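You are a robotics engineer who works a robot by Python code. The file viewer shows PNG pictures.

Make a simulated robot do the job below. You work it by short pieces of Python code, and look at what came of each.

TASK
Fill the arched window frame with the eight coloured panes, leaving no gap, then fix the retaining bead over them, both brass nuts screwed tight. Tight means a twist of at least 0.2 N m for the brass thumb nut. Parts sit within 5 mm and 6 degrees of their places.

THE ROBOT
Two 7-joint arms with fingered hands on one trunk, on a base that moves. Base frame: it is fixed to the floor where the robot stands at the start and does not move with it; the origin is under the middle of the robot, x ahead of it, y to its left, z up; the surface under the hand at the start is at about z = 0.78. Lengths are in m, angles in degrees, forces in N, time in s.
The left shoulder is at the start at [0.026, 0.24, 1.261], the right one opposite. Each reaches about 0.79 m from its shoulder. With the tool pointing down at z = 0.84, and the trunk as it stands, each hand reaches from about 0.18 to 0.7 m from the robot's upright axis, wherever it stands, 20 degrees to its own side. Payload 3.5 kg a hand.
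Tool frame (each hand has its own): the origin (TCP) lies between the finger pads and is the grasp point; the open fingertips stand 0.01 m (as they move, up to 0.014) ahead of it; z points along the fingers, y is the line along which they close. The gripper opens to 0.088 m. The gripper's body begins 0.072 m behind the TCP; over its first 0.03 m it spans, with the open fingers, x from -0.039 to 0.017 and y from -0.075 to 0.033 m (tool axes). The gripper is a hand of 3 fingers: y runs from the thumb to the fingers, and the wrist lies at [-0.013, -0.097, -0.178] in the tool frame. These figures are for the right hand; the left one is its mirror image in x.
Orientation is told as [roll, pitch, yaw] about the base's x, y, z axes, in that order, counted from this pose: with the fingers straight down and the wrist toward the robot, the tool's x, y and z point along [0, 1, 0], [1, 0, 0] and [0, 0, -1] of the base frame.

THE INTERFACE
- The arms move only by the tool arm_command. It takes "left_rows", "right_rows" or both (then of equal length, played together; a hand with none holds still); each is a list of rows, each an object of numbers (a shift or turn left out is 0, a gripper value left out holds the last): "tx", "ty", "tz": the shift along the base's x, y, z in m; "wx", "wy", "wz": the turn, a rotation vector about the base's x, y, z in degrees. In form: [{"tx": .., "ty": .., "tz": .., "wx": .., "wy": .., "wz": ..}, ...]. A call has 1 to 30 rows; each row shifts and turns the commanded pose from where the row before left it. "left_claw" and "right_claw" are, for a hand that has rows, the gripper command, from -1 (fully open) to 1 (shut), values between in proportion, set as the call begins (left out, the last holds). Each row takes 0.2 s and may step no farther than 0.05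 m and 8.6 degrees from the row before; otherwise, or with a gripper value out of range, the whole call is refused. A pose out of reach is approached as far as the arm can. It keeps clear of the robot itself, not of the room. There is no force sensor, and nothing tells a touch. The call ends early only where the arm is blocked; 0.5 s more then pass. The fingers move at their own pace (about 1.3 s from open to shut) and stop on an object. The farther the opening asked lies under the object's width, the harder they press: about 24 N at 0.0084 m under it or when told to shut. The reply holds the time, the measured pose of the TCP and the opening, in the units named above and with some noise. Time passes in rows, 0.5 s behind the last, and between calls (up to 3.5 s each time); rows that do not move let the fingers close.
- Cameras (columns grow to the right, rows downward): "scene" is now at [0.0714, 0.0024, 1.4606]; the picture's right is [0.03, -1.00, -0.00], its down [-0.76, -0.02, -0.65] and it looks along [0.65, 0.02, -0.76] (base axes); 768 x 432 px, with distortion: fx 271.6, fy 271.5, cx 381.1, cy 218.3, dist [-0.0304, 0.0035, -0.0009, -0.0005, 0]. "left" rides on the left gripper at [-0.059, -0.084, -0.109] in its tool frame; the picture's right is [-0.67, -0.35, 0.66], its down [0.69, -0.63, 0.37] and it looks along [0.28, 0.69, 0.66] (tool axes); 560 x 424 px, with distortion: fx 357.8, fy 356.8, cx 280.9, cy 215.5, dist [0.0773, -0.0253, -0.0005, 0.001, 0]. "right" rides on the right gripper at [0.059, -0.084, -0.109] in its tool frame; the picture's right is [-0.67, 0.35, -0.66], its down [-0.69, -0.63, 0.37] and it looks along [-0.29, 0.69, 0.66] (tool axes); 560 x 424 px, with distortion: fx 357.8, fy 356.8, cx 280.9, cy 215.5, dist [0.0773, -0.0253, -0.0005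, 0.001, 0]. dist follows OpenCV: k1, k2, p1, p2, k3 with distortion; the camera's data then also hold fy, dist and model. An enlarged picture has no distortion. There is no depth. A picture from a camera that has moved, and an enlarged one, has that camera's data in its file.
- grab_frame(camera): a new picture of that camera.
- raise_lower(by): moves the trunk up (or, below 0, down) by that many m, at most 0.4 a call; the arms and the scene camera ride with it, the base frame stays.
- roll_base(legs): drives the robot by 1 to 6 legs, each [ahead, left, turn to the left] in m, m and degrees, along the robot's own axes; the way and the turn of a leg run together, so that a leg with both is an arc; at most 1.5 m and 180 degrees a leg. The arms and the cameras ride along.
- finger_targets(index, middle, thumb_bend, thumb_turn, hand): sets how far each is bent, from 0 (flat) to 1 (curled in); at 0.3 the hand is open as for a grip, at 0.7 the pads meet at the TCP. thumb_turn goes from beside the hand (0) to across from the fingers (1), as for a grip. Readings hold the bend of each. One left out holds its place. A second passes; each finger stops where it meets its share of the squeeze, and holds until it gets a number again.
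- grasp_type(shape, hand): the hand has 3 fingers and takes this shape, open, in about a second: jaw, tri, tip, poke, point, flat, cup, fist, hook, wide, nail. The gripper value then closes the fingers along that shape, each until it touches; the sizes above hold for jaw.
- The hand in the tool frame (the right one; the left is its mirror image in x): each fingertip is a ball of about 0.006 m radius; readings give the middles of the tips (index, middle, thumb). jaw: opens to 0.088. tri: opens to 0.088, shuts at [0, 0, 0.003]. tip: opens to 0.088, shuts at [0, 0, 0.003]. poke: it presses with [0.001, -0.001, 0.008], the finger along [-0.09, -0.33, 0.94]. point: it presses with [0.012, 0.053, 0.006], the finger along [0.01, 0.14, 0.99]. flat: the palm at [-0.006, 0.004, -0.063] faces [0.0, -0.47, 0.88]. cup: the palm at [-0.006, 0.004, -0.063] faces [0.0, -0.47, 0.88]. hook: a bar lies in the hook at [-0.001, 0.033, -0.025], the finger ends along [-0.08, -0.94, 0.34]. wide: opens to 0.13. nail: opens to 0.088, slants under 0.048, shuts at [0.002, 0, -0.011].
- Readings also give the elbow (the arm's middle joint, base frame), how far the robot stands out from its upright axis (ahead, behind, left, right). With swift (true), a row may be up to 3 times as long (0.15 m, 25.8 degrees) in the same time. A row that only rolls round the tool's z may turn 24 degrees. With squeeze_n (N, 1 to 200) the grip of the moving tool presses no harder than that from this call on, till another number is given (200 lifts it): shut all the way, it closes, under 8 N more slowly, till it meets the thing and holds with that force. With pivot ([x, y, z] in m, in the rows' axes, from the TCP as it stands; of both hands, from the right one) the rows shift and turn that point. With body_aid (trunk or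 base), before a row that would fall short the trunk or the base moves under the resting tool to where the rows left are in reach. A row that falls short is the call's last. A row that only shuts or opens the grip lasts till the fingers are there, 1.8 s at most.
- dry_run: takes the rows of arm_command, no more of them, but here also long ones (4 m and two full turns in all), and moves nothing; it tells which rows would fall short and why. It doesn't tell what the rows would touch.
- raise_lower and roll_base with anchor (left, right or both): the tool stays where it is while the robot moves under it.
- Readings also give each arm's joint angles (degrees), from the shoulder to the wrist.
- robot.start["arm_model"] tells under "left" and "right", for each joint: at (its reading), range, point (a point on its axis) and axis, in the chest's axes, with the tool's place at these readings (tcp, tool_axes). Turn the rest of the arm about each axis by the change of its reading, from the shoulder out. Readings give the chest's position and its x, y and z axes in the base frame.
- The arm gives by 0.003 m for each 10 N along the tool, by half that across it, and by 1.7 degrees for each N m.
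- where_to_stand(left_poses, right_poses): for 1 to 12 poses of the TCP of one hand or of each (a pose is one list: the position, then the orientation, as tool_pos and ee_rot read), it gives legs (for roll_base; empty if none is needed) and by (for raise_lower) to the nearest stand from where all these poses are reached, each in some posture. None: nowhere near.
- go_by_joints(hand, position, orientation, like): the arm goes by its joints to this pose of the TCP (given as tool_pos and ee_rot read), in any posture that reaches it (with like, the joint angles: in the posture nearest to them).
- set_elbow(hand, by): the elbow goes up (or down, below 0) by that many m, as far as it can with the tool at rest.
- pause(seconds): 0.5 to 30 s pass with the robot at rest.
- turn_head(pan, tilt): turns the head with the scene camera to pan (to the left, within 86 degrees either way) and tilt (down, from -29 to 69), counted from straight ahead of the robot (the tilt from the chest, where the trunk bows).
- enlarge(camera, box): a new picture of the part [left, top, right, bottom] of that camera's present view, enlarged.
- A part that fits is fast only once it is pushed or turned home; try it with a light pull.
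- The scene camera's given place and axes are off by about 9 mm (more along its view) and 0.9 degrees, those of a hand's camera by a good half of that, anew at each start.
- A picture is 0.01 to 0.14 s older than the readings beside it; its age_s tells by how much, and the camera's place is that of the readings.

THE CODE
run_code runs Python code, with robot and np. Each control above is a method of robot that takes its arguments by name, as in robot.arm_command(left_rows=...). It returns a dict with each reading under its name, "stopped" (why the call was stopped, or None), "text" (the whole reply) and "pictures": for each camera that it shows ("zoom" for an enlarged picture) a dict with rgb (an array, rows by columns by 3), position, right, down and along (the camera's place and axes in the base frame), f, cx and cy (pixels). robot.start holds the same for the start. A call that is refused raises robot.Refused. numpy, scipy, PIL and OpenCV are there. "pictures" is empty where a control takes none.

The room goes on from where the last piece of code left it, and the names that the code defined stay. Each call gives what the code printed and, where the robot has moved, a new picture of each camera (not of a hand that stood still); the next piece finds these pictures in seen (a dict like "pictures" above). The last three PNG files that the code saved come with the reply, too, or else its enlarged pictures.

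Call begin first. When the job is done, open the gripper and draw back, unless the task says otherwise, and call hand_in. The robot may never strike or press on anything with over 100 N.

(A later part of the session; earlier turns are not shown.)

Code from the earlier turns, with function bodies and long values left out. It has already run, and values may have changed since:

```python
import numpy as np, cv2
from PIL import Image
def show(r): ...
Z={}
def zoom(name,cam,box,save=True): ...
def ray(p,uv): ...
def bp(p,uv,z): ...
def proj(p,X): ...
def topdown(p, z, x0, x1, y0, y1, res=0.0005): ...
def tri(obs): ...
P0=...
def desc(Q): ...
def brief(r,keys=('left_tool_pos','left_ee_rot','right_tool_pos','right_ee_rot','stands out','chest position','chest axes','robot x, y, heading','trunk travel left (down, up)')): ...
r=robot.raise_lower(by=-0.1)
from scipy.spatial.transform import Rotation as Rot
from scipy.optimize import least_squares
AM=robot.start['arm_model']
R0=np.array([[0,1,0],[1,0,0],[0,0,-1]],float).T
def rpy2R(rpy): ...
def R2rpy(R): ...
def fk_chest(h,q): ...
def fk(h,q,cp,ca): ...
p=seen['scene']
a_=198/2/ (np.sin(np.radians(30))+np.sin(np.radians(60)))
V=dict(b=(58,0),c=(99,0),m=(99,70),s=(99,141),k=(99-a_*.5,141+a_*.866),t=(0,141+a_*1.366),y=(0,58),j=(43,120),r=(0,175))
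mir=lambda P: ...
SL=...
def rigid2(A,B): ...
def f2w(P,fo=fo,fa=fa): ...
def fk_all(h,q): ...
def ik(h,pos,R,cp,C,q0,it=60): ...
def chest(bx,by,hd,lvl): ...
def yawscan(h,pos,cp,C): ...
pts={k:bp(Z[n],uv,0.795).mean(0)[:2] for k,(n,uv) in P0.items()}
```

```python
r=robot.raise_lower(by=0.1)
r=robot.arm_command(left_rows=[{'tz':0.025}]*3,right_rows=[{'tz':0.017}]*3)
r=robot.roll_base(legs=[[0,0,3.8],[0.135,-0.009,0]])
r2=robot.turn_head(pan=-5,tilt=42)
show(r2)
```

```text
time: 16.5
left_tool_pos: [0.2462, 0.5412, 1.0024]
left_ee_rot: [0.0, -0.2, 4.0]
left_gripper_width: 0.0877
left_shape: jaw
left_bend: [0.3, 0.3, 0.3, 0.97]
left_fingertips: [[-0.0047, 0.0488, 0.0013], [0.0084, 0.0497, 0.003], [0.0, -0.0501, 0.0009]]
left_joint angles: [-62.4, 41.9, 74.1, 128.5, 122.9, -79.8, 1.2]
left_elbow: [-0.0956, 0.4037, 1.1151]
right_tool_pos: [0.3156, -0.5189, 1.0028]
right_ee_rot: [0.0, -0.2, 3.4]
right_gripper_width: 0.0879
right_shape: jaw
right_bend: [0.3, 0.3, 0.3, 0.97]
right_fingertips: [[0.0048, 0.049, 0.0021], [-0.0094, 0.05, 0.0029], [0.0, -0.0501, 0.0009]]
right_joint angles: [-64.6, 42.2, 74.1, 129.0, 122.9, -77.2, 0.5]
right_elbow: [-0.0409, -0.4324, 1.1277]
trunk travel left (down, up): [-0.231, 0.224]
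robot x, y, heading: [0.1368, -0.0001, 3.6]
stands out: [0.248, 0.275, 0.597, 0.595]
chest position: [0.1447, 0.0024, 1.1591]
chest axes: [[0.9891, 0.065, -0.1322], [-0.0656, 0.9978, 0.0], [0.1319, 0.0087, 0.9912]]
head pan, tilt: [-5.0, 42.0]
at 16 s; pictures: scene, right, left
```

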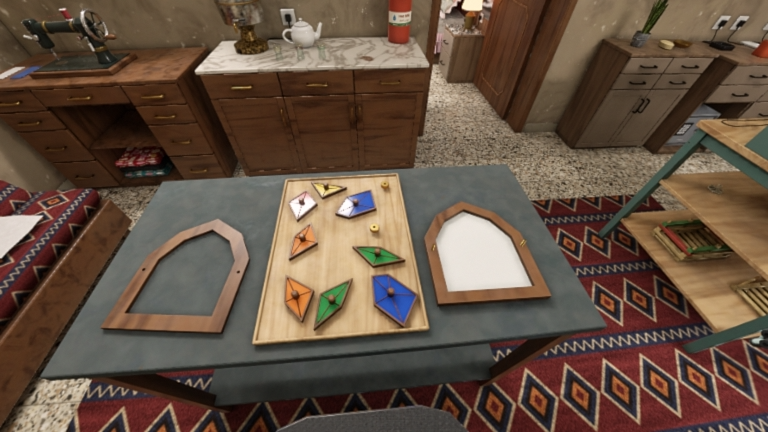

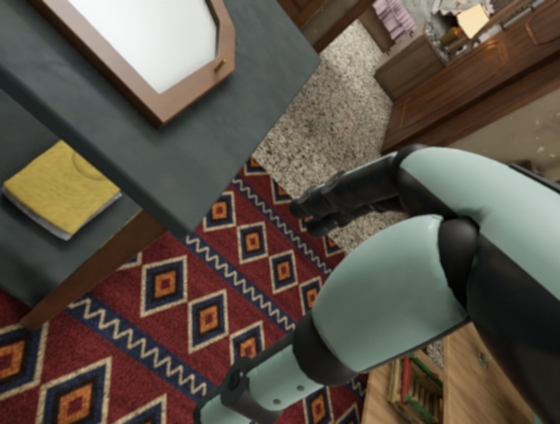

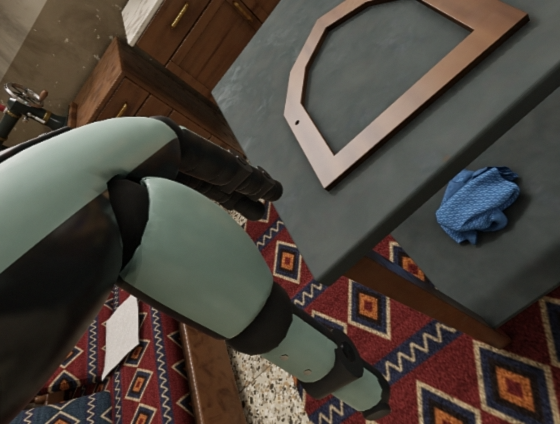

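```python
def zoom(name,cam,box,quiet=True):
    r=robot.enlarge(camera=cam,box=[int(round(b)) for b in box])
    p=r['pictures']['zoom']; p['cam']=cam; Z[name]=p
    if not quiet: print(name,r['text'],p['rgb'].shape,p['f'],p['cx'],p['cy'])
    return p
zoom('s1_far','scene',[282,170,402,238],False)
zoom('s1_mid','scene',[284,214,408,280],False)
zoom('s1_nearL','scene',[270,266,380,336],False)
zoom('s1_nearR','scene',[330,266,440,336],False)
zoom('s1_frTop','scene',[418,196,536,264],False)
zoom('s1_frBot','scene',[424,238,556,310],False)
zoom('s1_fr','scene',[400,196,580,310],False)
zoom('s1_bead','scene',[90,212,270,340],False)
def sheet(imgs,cols=2,name='a.png',scale=1):
    h=max(i.shape[0] for i in imgs);w=max(i.shape[1] for i in imgs)
    rows=(len(imgs)+cols-1)//cols
    M=np.zeros((rows*h,cols*w,3),np.uint8)
    for n,i in enumerate(imgs): M[n//cols*h:n//cols*h+i.shape[0],n%cols*w:n%cols*w+i.shape[1]]=i
    if scale!=1: M=cv2.resize(M,None,fx=scale,fy=scale,interpolation=cv2.INTER_AREA if scale<1 else cv2.INTER_CUBIC)
    Image.fromarray(M).save(name)
sheet([Z[k]['rgb'] for k in ('s1_far','s1_mid','s1_nearL','s1_nearR')],2,'a.png')
sheet([Z[k]['rgb'] for k in ('s1_frTop','s1_frBot','s1_fr','s1_bead')],2,'b.png')
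```

```text
s1_far 6.37 times; it has an f, cx and cy of its own (435, 768, 3) 1730.9 634.4 309.0
s1_mid 6.16 times; it has an f, cx and cy of its own (435, 768, 3) 1674.0 601.6 39.4
s1_nearL 6.10 times; it has an f, cx and cy of its own (435, 768, 3) 1657.2 729.7 -291.9
s1_nearR 6.13 times; it has an f, cx and cy of its own (435, 768, 3) 1665.3 359.4 -293.2
s1_frTop 6.32 times; it has an f, cx and cy of its own (435, 768, 3) 1717.8 -228.6 142.1
s1_frBot 5.69 times; it has an f, cx and cy of its own (435, 768, 3) 1545.0 -244.4 -104.3
s1_fr 3.74 times; it has an f, cx and cy of its own (435, 768, 3) 1015.8 -31.4 84.3
s1_bead 3.27 times; it has an f, cx and cy of its own (435, 768, 3) 889.2 1060.9 20.4
at 16 s; pictures: a.png, b.png
```

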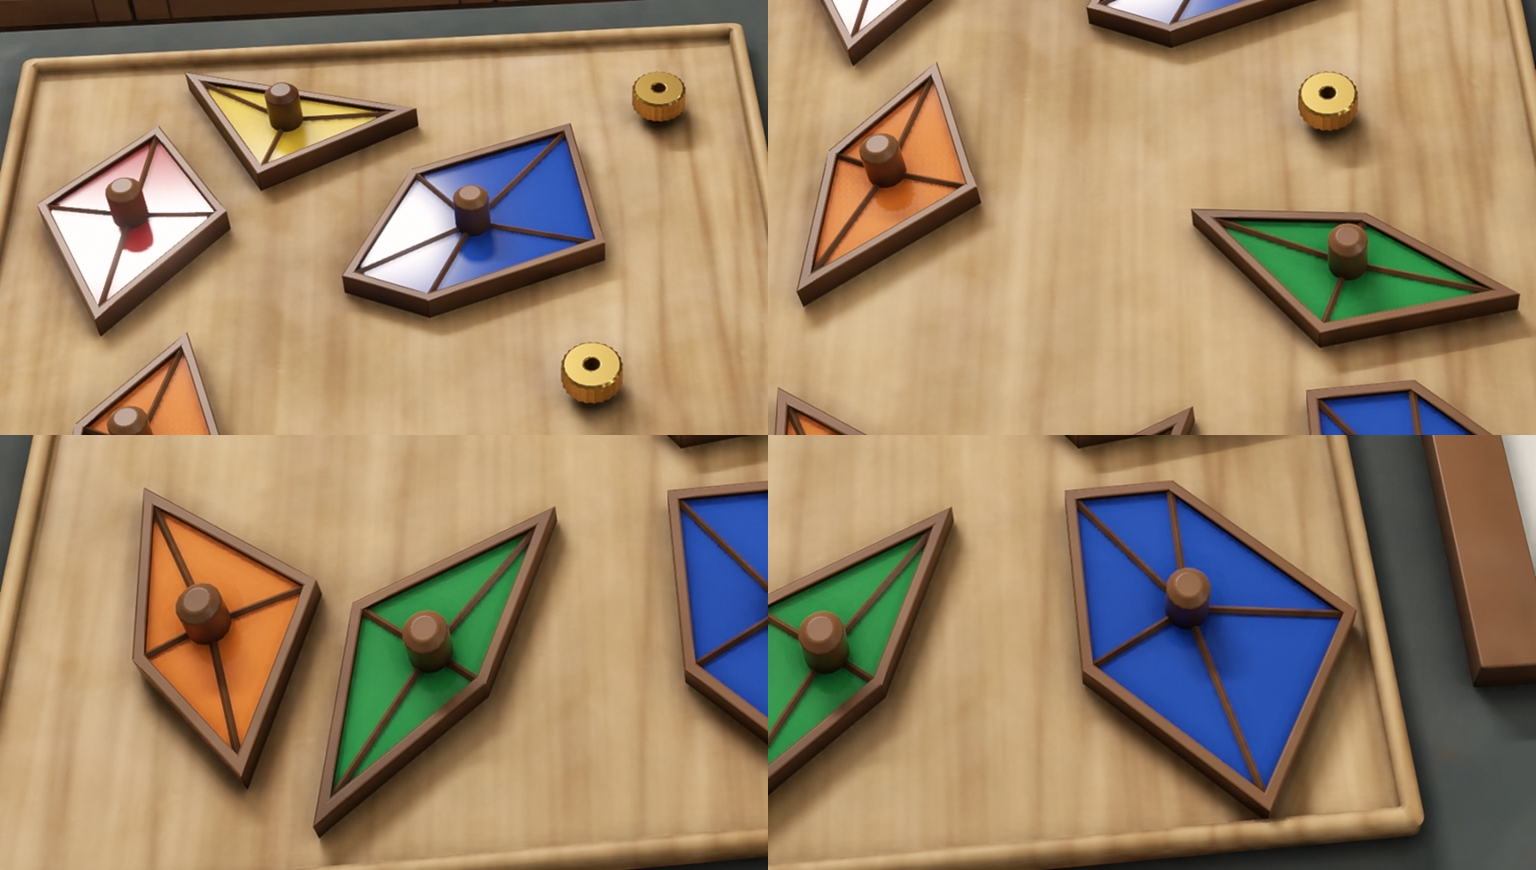

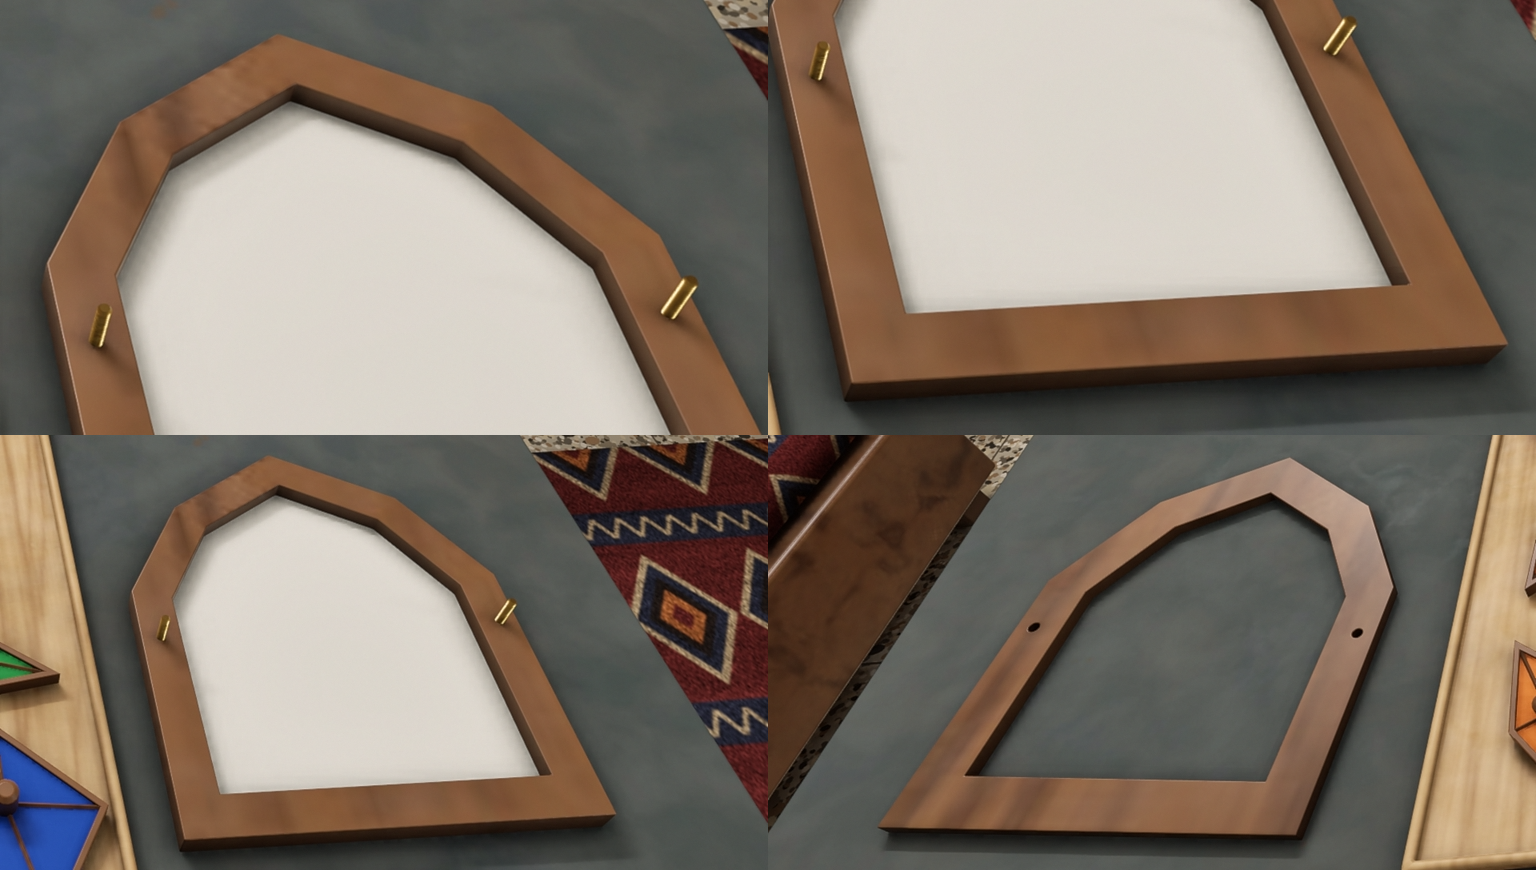

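```python
ST=dict(r2)
def upd(r):
    for k,v in r.items():
        if k not in('pictures','text'): ST[k]=v
    return r
def pose(h): return np.array(ST[h+'_tool_pos'],float), rpy2R(ST[h+'_ee_rot'])
def mkrows(dp,rv,step=0.03,astep=8):
    n=int(max(1,np.ceil(np.linalg.norm(dp)/step),np.ceil(np.linalg.norm(rv)/astep)))
    return [dict(tx=float(dp[0]/n),ty=float(dp[1]/n),tz=float(dp[2]/n),wx=float(rv[0]/n),wy=float(rv[1]/n),wz=float(rv[2]/n)) for _ in range(n)]
def play(h,rows,claw=None,**kw):
    r=None
    for i in range(0,len(rows),30):
        a={h+'_rows':rows[i:i+30]}
        if claw is not None: a[h+'_claw']=claw
        r=upd(robot.arm_command(**a,**kw))
        if r['stopped']: print('STOPPED',r['stopped']); break
    return r
def rel(h,dp=(0,0,0),rv=(0,0,0),step=0.03,astep=8,claw=None,**kw):
    return play(h,mkrows(np.array(dp,float),np.array(rv,float),step,astep),claw,**kw)
def err(h,pos,R):
    p,Rc=pose(h)
    return np.array(pos)-p, Rot.from_matrix(R@Rc.T).as_rotvec(degrees=True)
def goto(h,pos,rpy,step=0.03,astep=8,fix=0,tol=0.0005,atol=0.25,claw=None,check=True):
    R=rpy2R(rpy) if np.ndim(rpy)==1 else rpy
    dp,rv=err(h,pos,R)
    rows=mkrows(dp,rv,step,astep)
    if check and (np.linalg.norm(dp)>0.03 or np.linalg.norm(rv)>10):
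        t=robot.dry_run(**{h+'_rows':mkrows(dp,rv,0.045,8.5)})['text']
        if not t.startswith('every row is in reach'):
            print('DRY:',t); raise RuntimeError('unreachable')
    r=play(h,rows,claw)
    if r['stopped']: raise RuntimeError('stopped')
    for i in range(fix):
        dp,rv=err(h,pos,R)
        if np.linalg.norm(dp)<tol and np.linalg.norm(rv)<atol: break
        if np.linalg.norm(dp)>0.012: print('large error',dp); break
        r=play(h,mkrows(dp,rv))
    return r
def st(h): print(h,'t',ST['time'],ST[h+'_tool_pos'],ST[h+'_ee_rot'],'w',ST[h+'_gripper_width'],'el',ST[h+'_elbow'],'q',ST[h+'_joint angles'])
r=goto('right',[0.50,-0.30,0.98],[0,0,0]); st('right')
print(r['pictures'].keys())
g=robot.grab_frame(camera='right'); print(g.keys(), g['text'])
```

```text
DRY: right hand would fall short: row 4, 5, 6, 7 (row 4: joint 1, 4 at its end (1 is at the shoulder); short by 0.039 m and 1.0 degrees; the last pose is in reach with the trunk moved by 0.05 m; with body_aid the robot looks for a place from which the rows are in reach)
right fingertips at the last pose, as now bent (base frame): [[0.548, -0.294, 0.975], [0.549, -0.308, 0.974], [0.449, -0.299, 0.976]]
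Traceback (most recent call last):
  File "code16", line 41, in <module>
    r=goto('right',[0.50,-0.30,0.98],[0,0,0]); st('right')
  File "code16", line 31, in goto
    print('DRY:',t); raise RuntimeError('unreachable')
                     ^^^^^^^^^^^^^^^^^^^^^^^^^^^^^^^^^
RuntimeError: unreachable
at 16 s; pictures: scene
```

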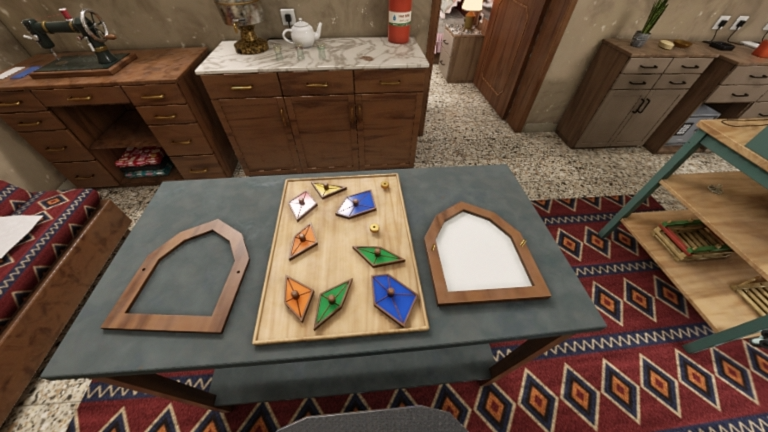

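```python
r=goto('right',[0.58,-0.50,0.98],[0,0,0]); st('right')
r=goto('right',[0.58,-0.30,0.95],[0,0,0]); st('right')
g=robot.grab_frame(camera='right'); print(g.keys(), g['text'])
```

```text
right t 19.3 [0.58, -0.4998, 0.9784] [0.1, 0.0, 0.0] w 0.0879 el [0.1972, -0.5371, 1.14] q [-25.1, 85.7, 34.0, 106.5, 99.5, -65.7, 31.4]
right t 21.2 [0.5806, -0.2984, 0.9475] [-0.2, 0.1, -0.2] w 0.0879 el [0.2897, -0.5286, 1.138] q [21.7, 87.1, -19.3, 132.9, 74.7, -79.6, 84.1]
dict_keys(['stopped', 'text', 'taken', 'pictures']) taken
at 21 s; pictures: scene, right
```

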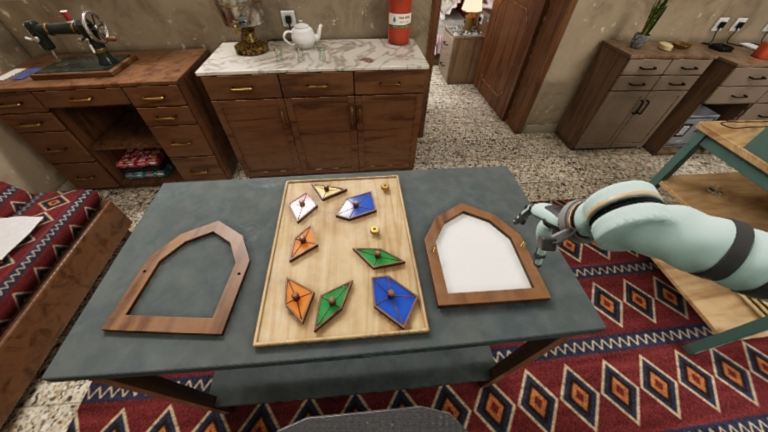

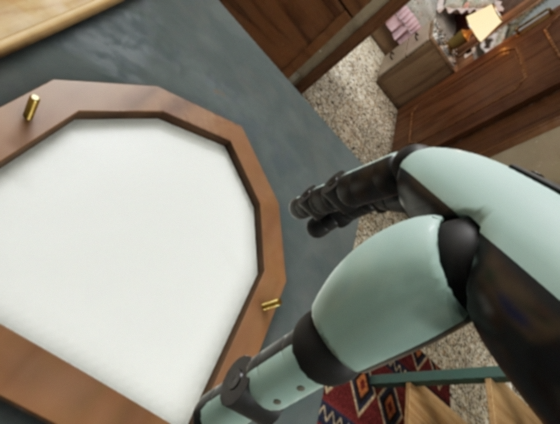

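```python
CV=[]
def view(h,tag,boxes=([0,0,300,227],[0,180,300,407])):
    g=robot.grab_frame(camera=h)['pictures'][h]; g['cam']=h
    zs=[zoom(tag+'_%d'%i,h,b) for i,b in enumerate(boxes)]
    v=dict(tag=tag,cam=h,full=g,zs=zs,pos=np.array(ST[h+'_tool_pos']),rpy=np.array(ST[h+'_ee_rot']))
    CV.append(v); return v
view('right','c0')
seq=[([0.60,-0.33,0.97],[0,0,45]),([0.66,-0.32,0.95],[0,0,90]),([0.62,-0.26,0.96],[0,0,10]),([0.62,-0.22,0.95],[0,0,-45]),
     ([0.57,-0.10,0.95],[0,0,-10]),([0.56,0.0,0.93],[0,0,10]),([0.58,-0.02,0.94],[0,0,55]),([0.62,-0.04,0.93],[0,0,100]),([0.65,-0.05,0.94],[0,0,40]),([0.66,0.02,0.92],[0,0,10])]
for i,(p_,o_) in enumerate(seq):
    try:
        goto('right',p_,o_); upd(robot.pause(seconds=0.5)); st('right'); view('right','c%d'%(i+1))
    except RuntimeError as e: print(i,e)
sheet([v['full']['rgb'] for v in CV],4,'a.png',0.7)
```

```text
right t 23.5 [0.5985, -0.3317, 0.9696] [0.4, 0.1, 45.2] w 0.0879 el [0.278, -0.5281, 1.1483] q [14.9, 89.7, -6.9, 112.3, 117.8, -63.5, -1.0]
right t 26.4 [0.6608, -0.3213, 0.95] [-0.1, -0.1, 89.9] w 0.0879 el [0.3932, -0.4661, 1.0901] q [46.9, 66.0, -25.5, 77.4, 141.1, -106.7, -38.1]
right t 30.0 [0.6173, -0.2581, 0.9615] [-0.1, 0.0, 10.2] w 0.0879 el [0.3402, -0.5074, 1.1253] q [37.8, 80.0, -30.3, 125.9, 79.1, -79.8, 72.6]
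right t 32.6 [0.6223, -0.2211, 0.946] [-0.1, 0.0, -45.2] w 0.0879 el [0.4428, -0.4325, 1.1183] q [65.8, 63.0, -59.5, 122.0, 100.6, -138.6, 167.5]
right t 35.1 [0.5701, -0.0999, 0.953] [0.1, 0.0, -10.1] w 0.0879 el [0.4691, -0.3798, 1.0856] q [66.1, 50.1, -58.6, 132.4, 91.8, -135.9, 147.7]
right t 37.0 [0.5615, 0.0002, 0.9311] [-0.3, 0.0, 10.2] w 0.0879 el [0.4843, -0.3089, 1.0397] q [64.5, 34.1, -59.7, 124.4, 77.4, -126.6, 124.6]
right t 39.1 [0.5795, -0.0212, 0.9401] [0.6, 0.0, 54.6] w 0.0879 el [0.4527, -0.3746, 1.0385] q [56.3, 45.2, -46.2, 120.2, 81.3, -86.6, 49.5]
right t 41.3 [0.6167, -0.0389, 0.9306] [-0.2, -0.3, 100.3] w 0.0879 el [0.4675, -0.3538, 1.0458] q [60.3, 41.8, -43.2, 94.1, 118.5, -90.5, -16.9]
right t 44.4 [0.6513, -0.0516, 0.9377] [-0.2, 0.3, 39.9] w 0.0879 el [0.462, -0.3755, 1.0586] q [60.0, 46.9, -47.4, 109.7, 77.7, -84.5, 55.3]
right t 46.2 [0.6603, 0.0226, 0.9193] [-0.1, -0.1, 10.1] w 0.0879 el [0.4942, -0.2803, 1.0451] q [67.0, 29.2, -55.8, 101.2, 66.6, -107.4, 101.0]
at 46 s; pictures: scene, right, left, a.png
```

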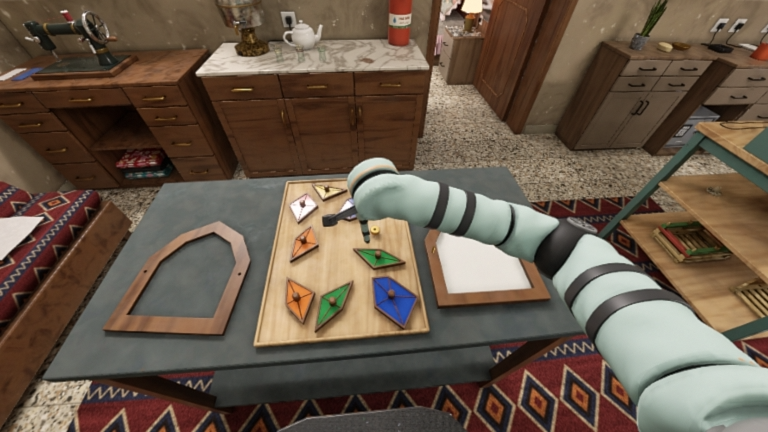

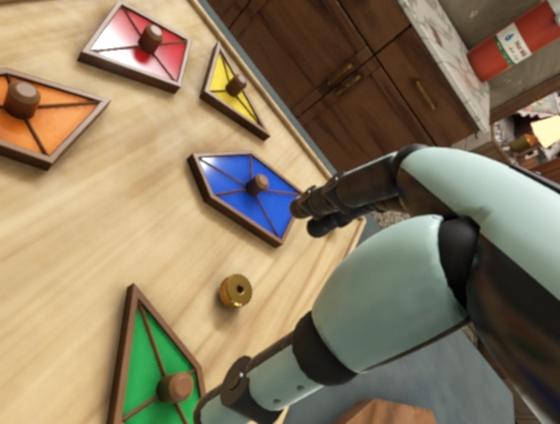

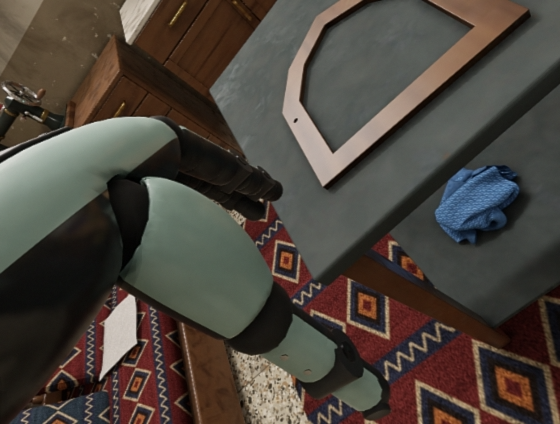

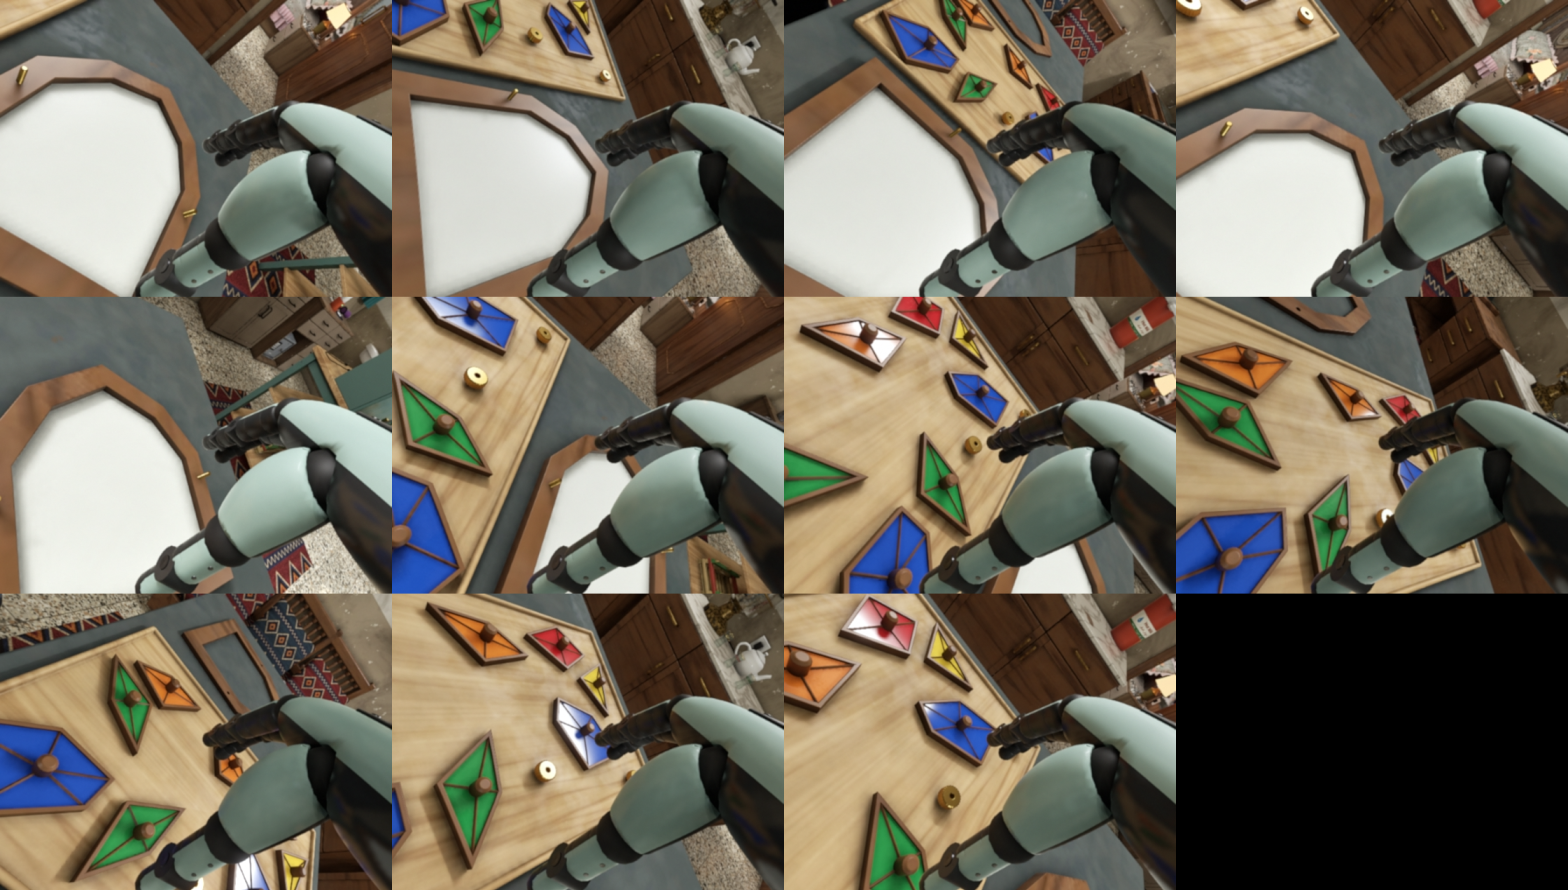

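```python
print(Z['c0_0']['rgb'].shape,Z['c0_0']['f'])
sheet([Z[k]['rgb'] for k in ('c5_0','c5_1','c6_0','c6_1','c7_0','c7_1')],2,'a.png')
sheet([Z[k]['rgb'] for k in ('c8_0','c8_1','c9_0','c9_1','c10_0','c10_1')],2,'b.png')
sheet([Z[k]['rgb'] for k in ('c1_0','c2_0','c3_0','c4_0','c0_0','c1_1')],2,'c.png')
for v in CV[:3]:
    R=rpy2R(v['rpy']); g=v['full']; print(R.T@(g['position']-v['pos']),R.T@g['along'], v['zs'][0]['position']-g['position'])
```

```text
(420, 560, 3) 675.7
[ 0.0597 -0.083  -0.1102] [-0.2862  0.6944  0.6603] [0. 0. 0.]
[ 0.0593 -0.0834 -0.1102] [-0.2874  0.6942  0.6599] [0. 0. 0.]
[ 0.0601 -0.0811 -0.1108] [-0.2836  0.6948  0.6608] [0. 0. 0.]
at 46 s; pictures: a.png, b.png, c.png
```

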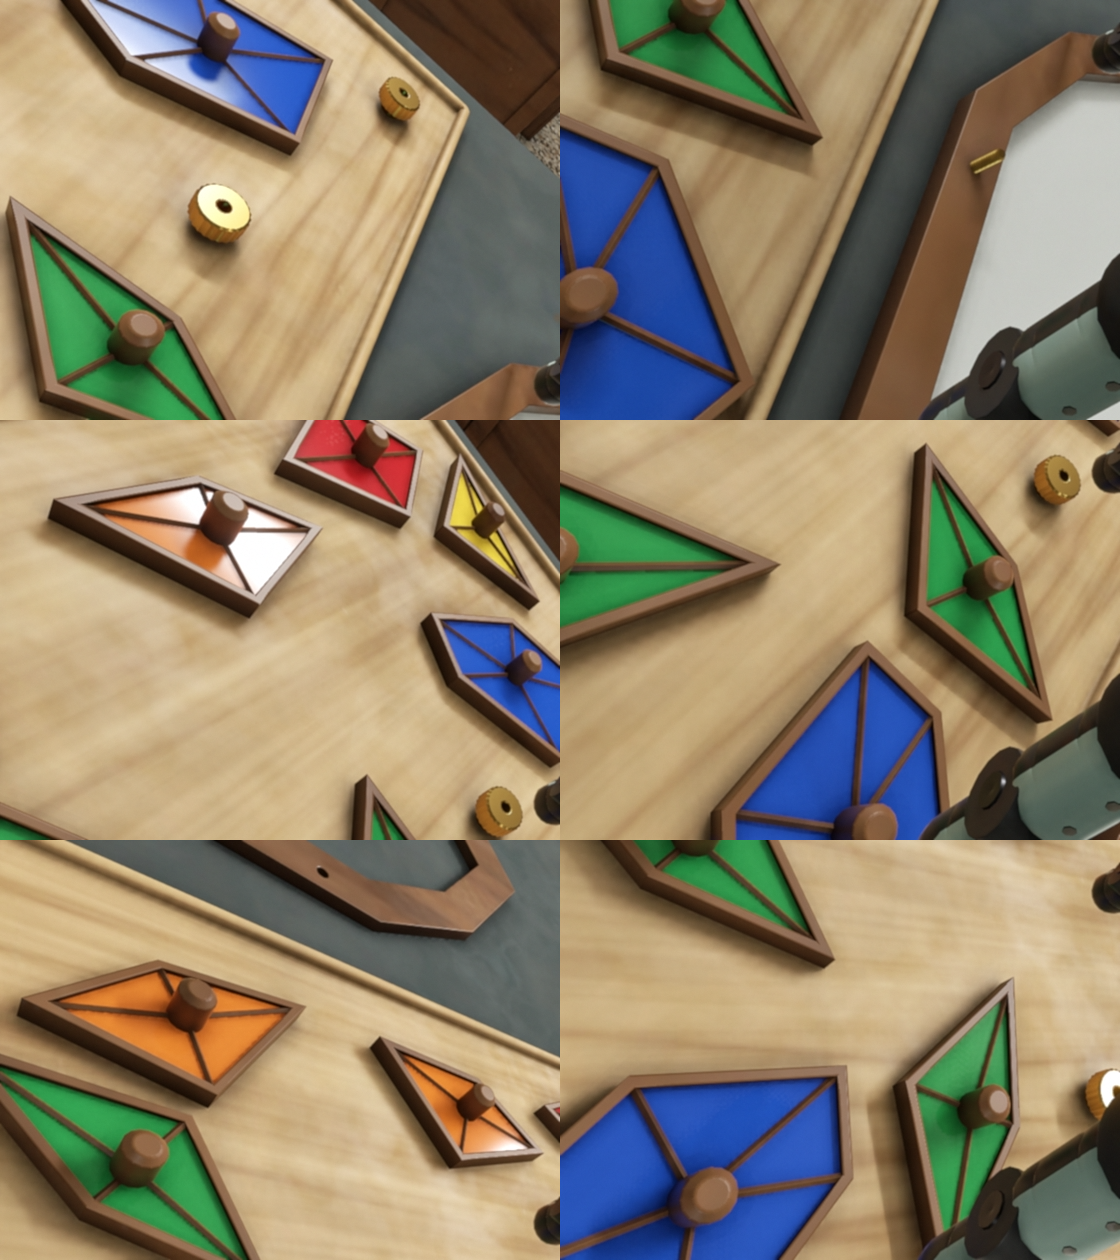

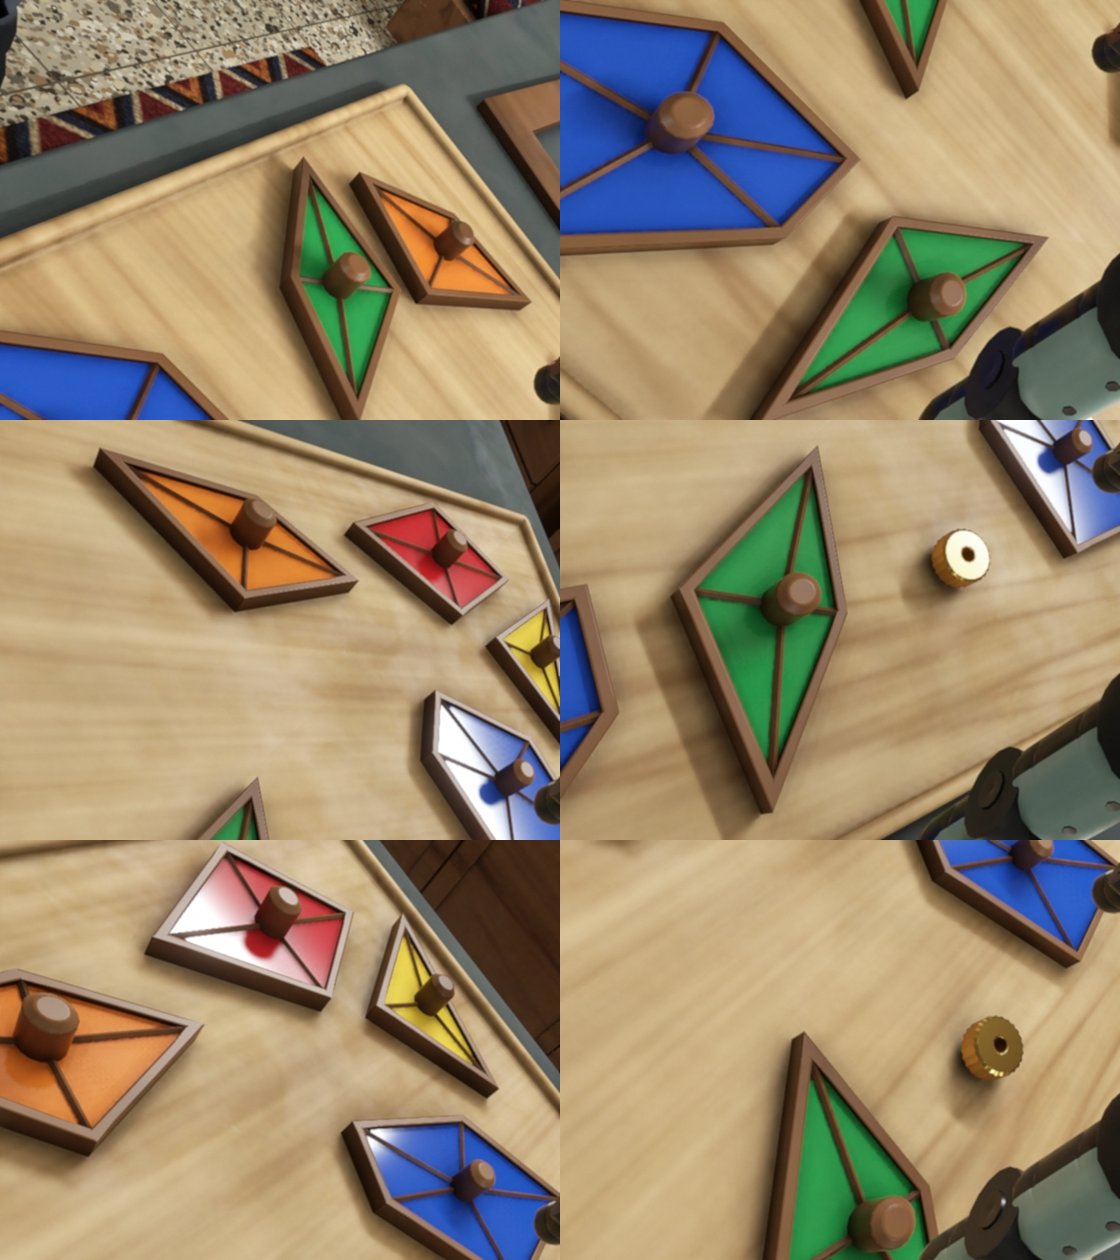

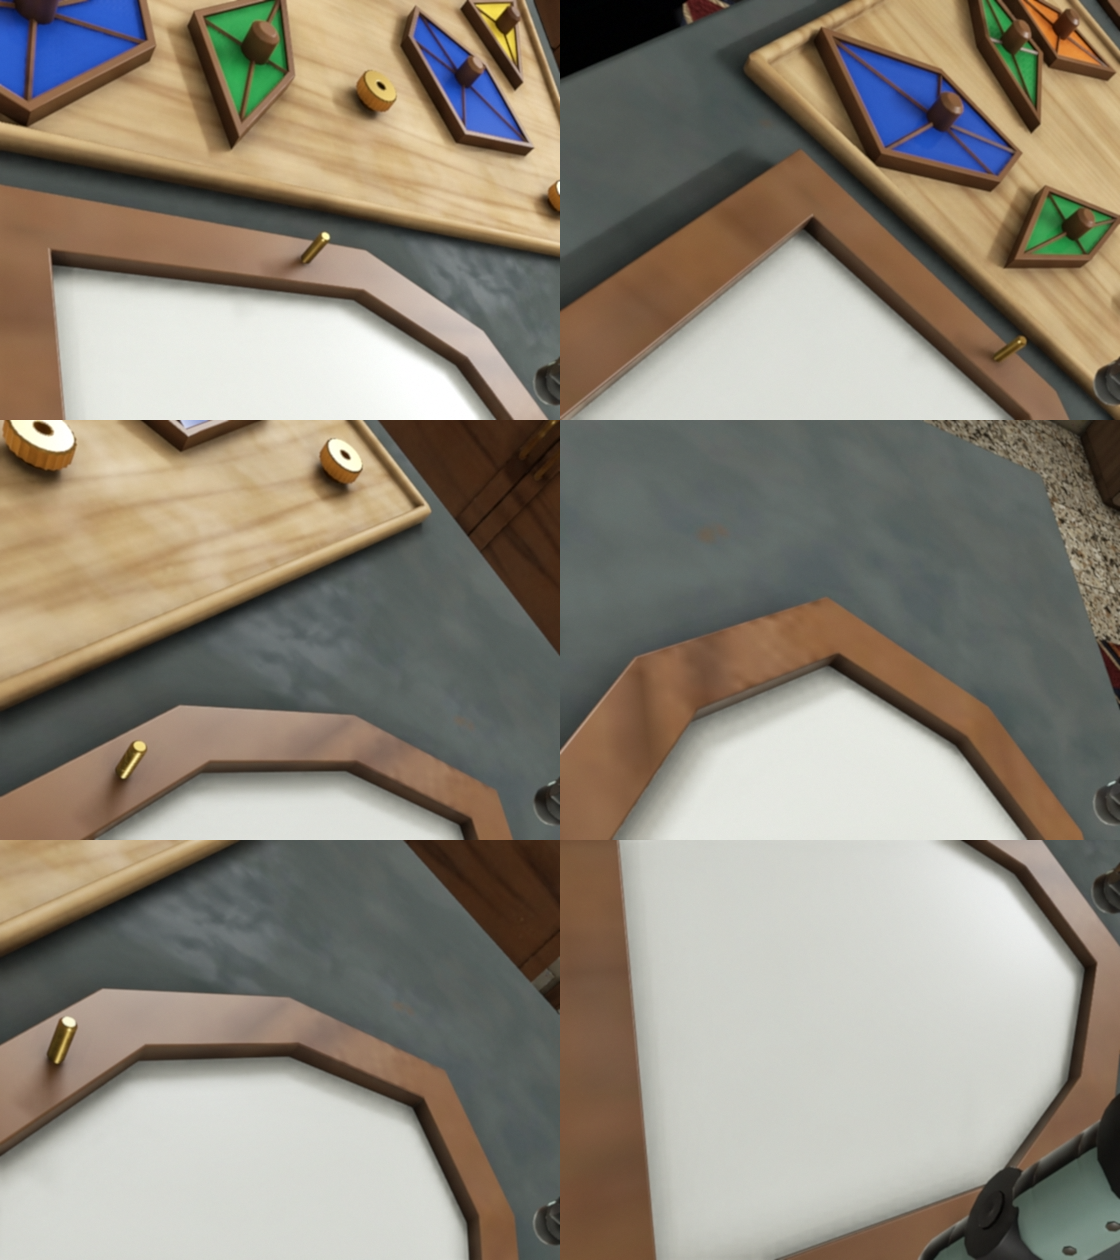

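```python
for v in CV:
    R=rpy2R(v['rpy']); g=v['full']; print(v['tag'],R.T@(g['position']-v['pos']),R.T@g['along'],R.T@g['right'])
for i in range(5):
    r=upd(robot.pause(seconds=0.5)); g=robot.grab_frame(camera='right')['pictures']['right']
    p,R=pose('right'); print(p,ST['right_ee_rot'],g['position'],g['along'],R.T@(g['position']-p))
```

```text
c0 [ 0.0597 -0.083  -0.1102] [-0.2862  0.6944  0.6603] [-0.6693  0.3483 -0.6564]
c1 [ 0.0593 -0.0834 -0.1102] [-0.2874  0.6942  0.6599] [-0.668   0.3484 -0.6576]
c2 [ 0.0601 -0.0811 -0.1108] [-0.2836  0.6948  0.6608] [-0.6694  0.3498 -0.6553]
c3 [ 0.0573 -0.0832 -0.1094] [-0.285   0.6925  0.6628] [-0.6702  0.3505 -0.6542]
c4 [ 0.0574 -0.0857 -0.1108] [-0.2832  0.6936  0.6623] [-0.671   0.35   -0.6536]
c5 [ 0.0603 -0.0844 -0.1101] [-0.2876  0.6941  0.6599] [-0.6679  0.3486 -0.6576]
c6 [ 0.0598 -0.0842 -0.1103] [-0.2839  0.6931  0.6626] [-0.6706  0.3505 -0.6538]
c7 [ 0.0599 -0.085  -0.1102] [-0.2844  0.6965  0.6588] [-0.6691  0.3479 -0.6566]
c8 [ 0.0592 -0.0831 -0.1098] [-0.2854  0.6955  0.6595] [-0.6689  0.3483 -0.6567]
c9 [ 0.061  -0.0823 -0.1109] [-0.2865  0.6941  0.6604] [-0.6698  0.3476 -0.6561]
c10 [ 0.0591 -0.0842 -0.1106] [-0.2841  0.6951  0.6604] [-0.6708  0.3481 -0.6549]
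[0.6602 0.0223 0.9199] [-0.1, -0.1, 10.1] [0.5666 0.0664 1.0304] [ 0.7354 -0.1587 -0.6587] [ 0.0596 -0.0842 -0.1108]
[0.6602 0.0222 0.9199] [-0.1, -0.1, 10.1] [0.5666 0.0664 1.0303] [ 0.7355 -0.1586 -0.6587] [ 0.0597 -0.0842 -0.1107]
[0.6602 0.0222 0.9199] [-0.1, -0.1, 10.1] [0.5666 0.0664 1.0303] [ 0.7354 -0.1586 -0.6587] [ 0.0597 -0.0842 -0.1107]
[0.6602 0.0222 0.9199] [-0.1, -0.1, 10.1] [0.5666 0.0664 1.0303] [ 0.7354 -0.1586 -0.6587] [ 0.0597 -0.0842 -0.1107]
[0.6602 0.0222 0.9199] [-0.1, -0.1, 10.1] [0.5666 0.0664 1.0303] [ 0.7354 -0.1586 -0.6588] [ 0.0597 -0.0842 -0.1107]
at 49 s; pictures: scene
```

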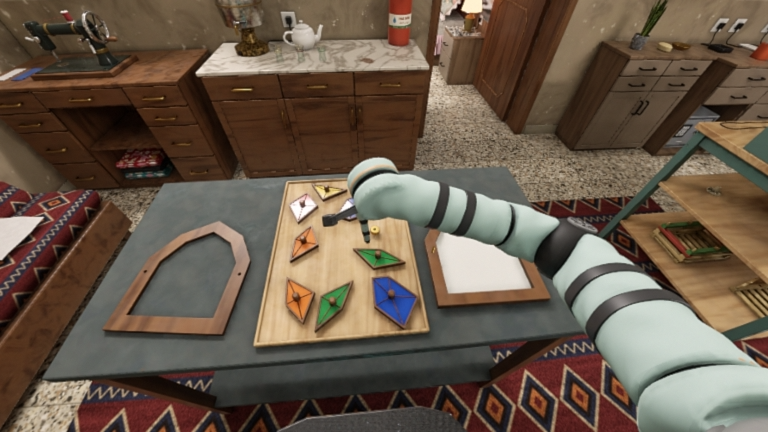

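```python
PK={
'c5_0':((0,0),dict(B1_0=(332,62),B1_1=(297,141),B1_2=(128,58),G1_0=(10,197),G1_3=(45,390),n1=(223,206),n2=(404,93),G1_k=(144,325),B1_k=(223,19))),
'c5_1':((560,0),dict(G1_2=(822,137),G1_3=(606,58),B2_1=(668,160),B2_2=(752,382),B2_k=(592,293))),
'c6_0':((0,420),dict(O1_2=(53,499),O1_1=(257,603),O1_0=(322,528),O1_3=(199,477),R_2=(281,458),R_1=(410,514),Y_0=(459,454),Y_2=(440,528),Y_1=(538,600),B1_3=(430,614),G1_0=(367,775),n1=(506,807),O1_k=(232,501))),
'c6_1':((560,420),dict(G2_0=(779,565),G1_0=(926,444),G1_3=(918,610),G1_2=(1051,717),B2_0=(868,642),B2_1=(942,714),B2_4=(722,812),n1=(1063,475),G1_k=(998,571))),
'c7_0':((0,840),dict(O2_2=(23,1000),O2_3=(158,960),O2_0=(305,1007),O2_1=(215,1097),G2_3=(190,1116),O1_2=(380,1038),O1_1=(456,1154),O1_0=(543,1153),O2_k=(198,993),G2_k=(143,1149))),
'c7_1':((560,840),dict(G2_0=(834,959),B2_0=(846,1066),B2_4=(632,1076),B2_1=(853,1180),G1_0=(1013,978),G1_3=(908,1081),B2_k=(713,1190),G1_k=(994,1102))),
'c8_0':((0,0),dict(G2_2=(304,158),O2_2=(360,173),O2_0=(530,300),O2_1=(424,293),G2_3=(401,291),B2_4=(162,354),G2_k=(353,266),O2_k=(462,229))),
'c8_1':((560,0),dict(B2_4=(722,24),B2_0=(859,159),B2_1=(782,230),G1_0=(1047,237),G1_3=(892,217),G1_1=(955,357),B2_k=(688,112),G1_k=(948,293),G2_0=(918,90))),
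'c9_0':((0,420),dict(O1_2=(101,449),O1_1=(243,597),O1_0=(358,580),R_2=(354,523),R_3=(436,506),R_0=(509,579),R_1=(459,612),Y_2=(495,639),B1_3=(436,691),G1_0=(258,777),O1_k=(261,508),R_k=(459,538))),
'c9_1':((560,420),dict(G1_0=(818,446),G1_3=(681,591),G1_2=(773,811),G1_1=(847,611),n1=(968,553),G1_k=(802,591),B2_0=(587,585),B2_1=(618,712))),
'c10_0':((0,840),dict(R_2=(152,936),R_1=(331,994),R_0=(353,912),R_3=(224,846),Y_0=(401,914),Y_2=(372,1006),Y_1=(497,1088),O1_0=(204,1025),O1_1=(97,1143),B1_3=(353,1121),B1_4=(465,1115),R_k=(286,896),Y_k=(446,981),B1_k=(483,1171))),
'c10_1':((560,840),dict(G1_0=(804,1032),n1=(1001,1044),B1_1=(1080,958))),
'c1_0':((0,0),dict(FI0=(49,248),FI6=(361,290),FI5=(469,357),sL=(325,236),n1=(381,86),G1_2=(237,134))),
'c2_0':((560,0),dict(FI0=(813,214),FO0=(803,150),B2_k=(953,99),sL=(1022,340))),
'c3_0':((0,420),dict(FI6=(208,761),FI5=(357,761),FI4=(470,820),FO6=(180,705),FO5=(356,716),FO4=(497,790),sL=(139,745),n2=(344,454),n1=(44,428))),
'c4_0':((560,420),dict(FI4=(836,655),FO4=(828,597),FO5=(636,658),FO3=(989,705),FI3=(966,739))),
'c0_0':((0,840),dict(FO6=(104,989),FO5=(291,997),FO4=(446,1071),FI6=(143,1046),FI5=(297,1043),FI4=(423,1100),sL=(69,1022))),
'c1_1':((560,840),dict(FI4=(1096,964),FI5=(1024,864),FI3=(1080,1079))),
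's1_far':((0,0),dict(Y_0=(185,73),Y_1=(417,109),Y_2=(261,175),Y_k=(282,89),R_0=(158,126),R_1=(229,211),R_2=(96,319),R_3=(37,205),R_k=(122,186),B1_0=(571,124),B1_1=(605,242),B1_2=(429,300),B1_3=(342,277),B1_4=(414,168),B1_k=(470,193),n2=(659,88),n1=(591,364),O1_0=(187,333))),
's1_mid':((768,0),dict(O1_0=(937,63),O1_1=(978,187),O1_2=(797,292),O1_3=(829,151),O1_k=(880,144),n1=(1327,92),G1_0=(1191,209),G1_1=(1365,213),G1_2=(1519,294),G1_3=(1319,333),G1_k=(1350,234),B2_0=(1307,390),B2_1=(1416,380))),
's1_nearL':((0,435),dict(O2_0=(144,488),O2_1=(318,581),O2_2=(243,778),O2_3=(133,660),O2_k=(197,598),G2_0=(556,507),G2_1=(486,683),G2_2=(313,826),G2_3=(352,605),G2_k=(425,627),B2_0=(667,491))),
's1_nearR':((768,435),dict(B2_0=(1065,491),B2_1=(1173,481),B2_2=(1357,611),B2_3=(1268,806),B2_4=(1083,670),B2_k=(1189,583))),
's1_frTop':((0,0),dict(FO4=(277,34),FO5=(120,121),FO6=(47,264),FO3=(491,106),FO2=(662,234),FI4=(294,85),FI5=(170,154),FI6=(116,274),FI3=(465,142),FI2=(604,253),sL=(104,309),sR=(691,281))),
's1_frBot':((768,0),dict(FI0=(906,313),FI1=(1409,284),FO0=(850,383),FO1=(1507,343),sL=(822,46),sR=(1349,21))),
}
OBS=[(k,n,np.array(uv,float)-np.array(off)) for k,(off,d) in PK.items() for n,uv in d.items()]
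names=sorted({o[1] for o in OBS})
VV={v['tag']:v for v in CV}
def camRT(p): return np.array([p['right'],p['down'],p['along']]).T, np.array(p['position'])
def orth(R): u,s,vt=np.linalg.svd(R); return u@vt
def withpose(p,R,t):
    q=dict(p); q['right'],q['down'],q['along']=R[:,0],R[:,1],R[:,2]; q['position']=t; return q
def corr(p,c):
    R,t=camRT(p); R=orth(R)
    return withpose(p,R@Rot.from_rotvec(c[3:6]).as_matrix(),t+R@c[:3])
MR=orth(np.array([[-0.6695,0.3488,-0.6558],[-0.69,-0.63,0.37],[-0.285,0.6943,0.6608]]).T); MT=np.array([0.0594,-0.0836,-0.1103])
def zgroup(n):
    if n.endswith('_k'): return 1
    if n[0]=='n': return 2
    if n[0]=='F': return 3
    if n[0]=='s': return 4
    return 0
def run_ba(mode):
    X0=np.array([bp(Z[[o for o in OBS if o[1]==n][0][0]],[o for o in OBS if o[1]==n][0][2],0.8)[0][:2] for n in names])
    def cams(x):
        C={}
        for k in PK:
            if k[0]=='s': C[k]=corr(Z[k],x[6:12])
            else:
                p=Z[k]
                if mode=='tcp':
                    v=VV[k.split('_')[0]];R=rpy2R(v['rpy']); p=withpose(p,R@MR,v['pos']+R@MT)
                C[k]=corr(p,x[:6])
        return C
    def f(x):
        C=cams(x); zs=x[12:17]; XY=x[17:].reshape(-1,2); out=[]
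        for k in PK:
            ob=[o for o in OBS if o[0]==k]
            X=np.array([[*XY[names.index(o[1])],zs[zgroup(o[1])]] for o in ob])
            out.append((proj(C[k],X)-np.array([o[2] for o in ob])).ravel())
        return np.concatenate(out)
    s=least_squares(f,np.concatenate([np.zeros(12),[0.8]*5,X0.ravel()]),loss='soft_l1',f_scale=1.5,x_scale=1e-3)
    return s,cams(s.x)
for mode in ('cam','tcp'):
    s,C=run_ba(mode); e=s.fun.reshape(-1,2)
    print(mode,'rms',np.sqrt((e**2).sum(1).mean()),'hand',s.x[:3]*1000,np.degrees(s.x[3:6]),'scene',s.x[6:9]*1000,np.degrees(s.x[9:12]),'z',s.x[12:17])
    i=0
    for k in PK:
        n=len(PK[k][1]); print('  ',k,e[i:i+n].mean(0).round(1),end=';'); i+=n
    print()
    if mode=='cam': BAc=s
    else: BAt=s
```

```text
cam rms 2.0246126768995403 hand [-64.9893  33.6279  61.9051] [0.3006 0.3355 0.2072] scene [ 4.0328 65.9532 57.1046] [ 0.7535 -0.0129 -0.0379] z [0.7021 0.7193 0.7067 0.7019 0.725 ]
   c5_0 [ 0.4 -0.3];   c5_1 [-0.7  0.3];   c6_0 [0.1 0.4];   c6_1 [-0.2  0.3];   c7_0 [1.5 0.4];   c7_1 [ 2.3 -0.9];   c8_0 [-0.8  0. ];   c8_1 [0.  0.8];   c9_0 [-1.   0.5];   c9_1 [-0.8  0.9];   c10_0 [ 0.2 -0.5];   c10_1 [-0.4 -0.3];   c1_0 [-0.3 -0.5];   c2_0 [-0.3  2. ];   c3_0 [-0.8 -1.9];   c4_0 [ 2.  -0.4];   c0_0 [0.8 2.3];   c1_1 [ 0.1 -1.7];   s1_far [-0.   0.1];   s1_mid [ 0.  -0.3];   s1_nearL [0.1 0.6];   s1_nearR [0.1 0. ];   s1_frTop [-0.1  0.1];   s1_frBot [ 0.1 -0.1];
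tcp rms 2.016676213984491 hand [-16.9125   7.9406  15.3556] [0.1024 0.3851 0.3191] scene [ 4.6699 17.5595  6.7406] [0.6947 0.1401 0.0095] z [0.7755 0.7923 0.7811 0.7739 0.7966]
   c5_0 [ 0.1 -0.4];   c5_1 [-0.4 -0.8];   c6_0 [-0.8  1.3];   c6_1 [-0.6  1.1];   c7_0 [ 0.2 -0. ];   c7_1 [ 0.4 -0.1];   c8_0 [-0.3  1.1];   c8_1 [0.1 1.7];   c9_0 [-0.7 -1.2];   c9_1 [-0.5 -1.7];   c10_0 [ 1.8 -0.3];   c10_1 [1.9 0.2];   c1_0 [ 0.1 -0.6];   c2_0 [-0.2 -1.9];   c3_0 [-0.6  1.4];   c4_0 [-0.7  0.1];   c0_0 [1.  0.2];   c1_1 [ 0.7 -1.5];   s1_far [-0.4  0.1];   s1_mid [ 0.3 -0.1];   s1_nearL [0.1 0.1];   s1_nearR [0.3 0.4];   s1_frTop [-0.3  0.1];   s1_frBot [-0.1 -0.1];
at 49 s; pictures: none, as the robot has not moved
```

```python
seq=[([0.62,-0.03,0.93],[0,22,20]),([0.62,-0.05,0.93],[25,10,20]),([0.60,0.02,0.93],[-22,10,20]),([0.62,-0.04,0.93],[0,-15,20])]
n0=len(CV)
for i,(p_,o_) in enumerate(seq):
    try:
        goto('right',p_,o_); upd(robot.pause(seconds=1.0)); st('right'); view('right','c%d'%(n0+i))
    except RuntimeError as e: print(i,e)
goto('right',[0.60,-0.08,0.95],[0,0,20])
ks=[v['tag']+s for v in CV[n0:] for s in('_0','_1')]
sheet([Z[k]['rgb'] for k in ks[:4]],2,'a.png');sheet([Z[k]['rgb'] for k in ks[4:]],2,'b.png')
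```

```text
right t 50.9 [0.6211, -0.0304, 0.9326] [0.4, 22.0, 20.2] w 0.0879 el [0.4946, -0.3141, 1.0713] q [69.7, 36.5, -52.3, 99.4, 98.8, -115.1, 89.7]
right t 53.3 [0.618, -0.0497, 0.9289] [24.7, 10.2, 20.1] w 0.0879 el [0.4286, -0.3824, 1.0033] q [47.8, 42.8, -34.0, 110.7, 86.4, -91.2, 78.3]
right t 55.9 [0.601, 0.0176, 0.933] [-22.0, 10.0, 19.7] w 0.0879 el [0.5122, -0.2392, 1.0848] q [78.2, 25.0, -66.6, 103.1, 90.6, -132.4, 107.6]
right t 58.9 [0.6199, -0.0386, 0.9239] [0.2, -15.2, 20.3] w 0.0879 el [0.4437, -0.3811, 1.0295] q [54.7, 46.4, -57.1, 125.7, 45.6, -92.3, 94.7]
at 60 s; pictures: scene, right, a.png, b.png
```

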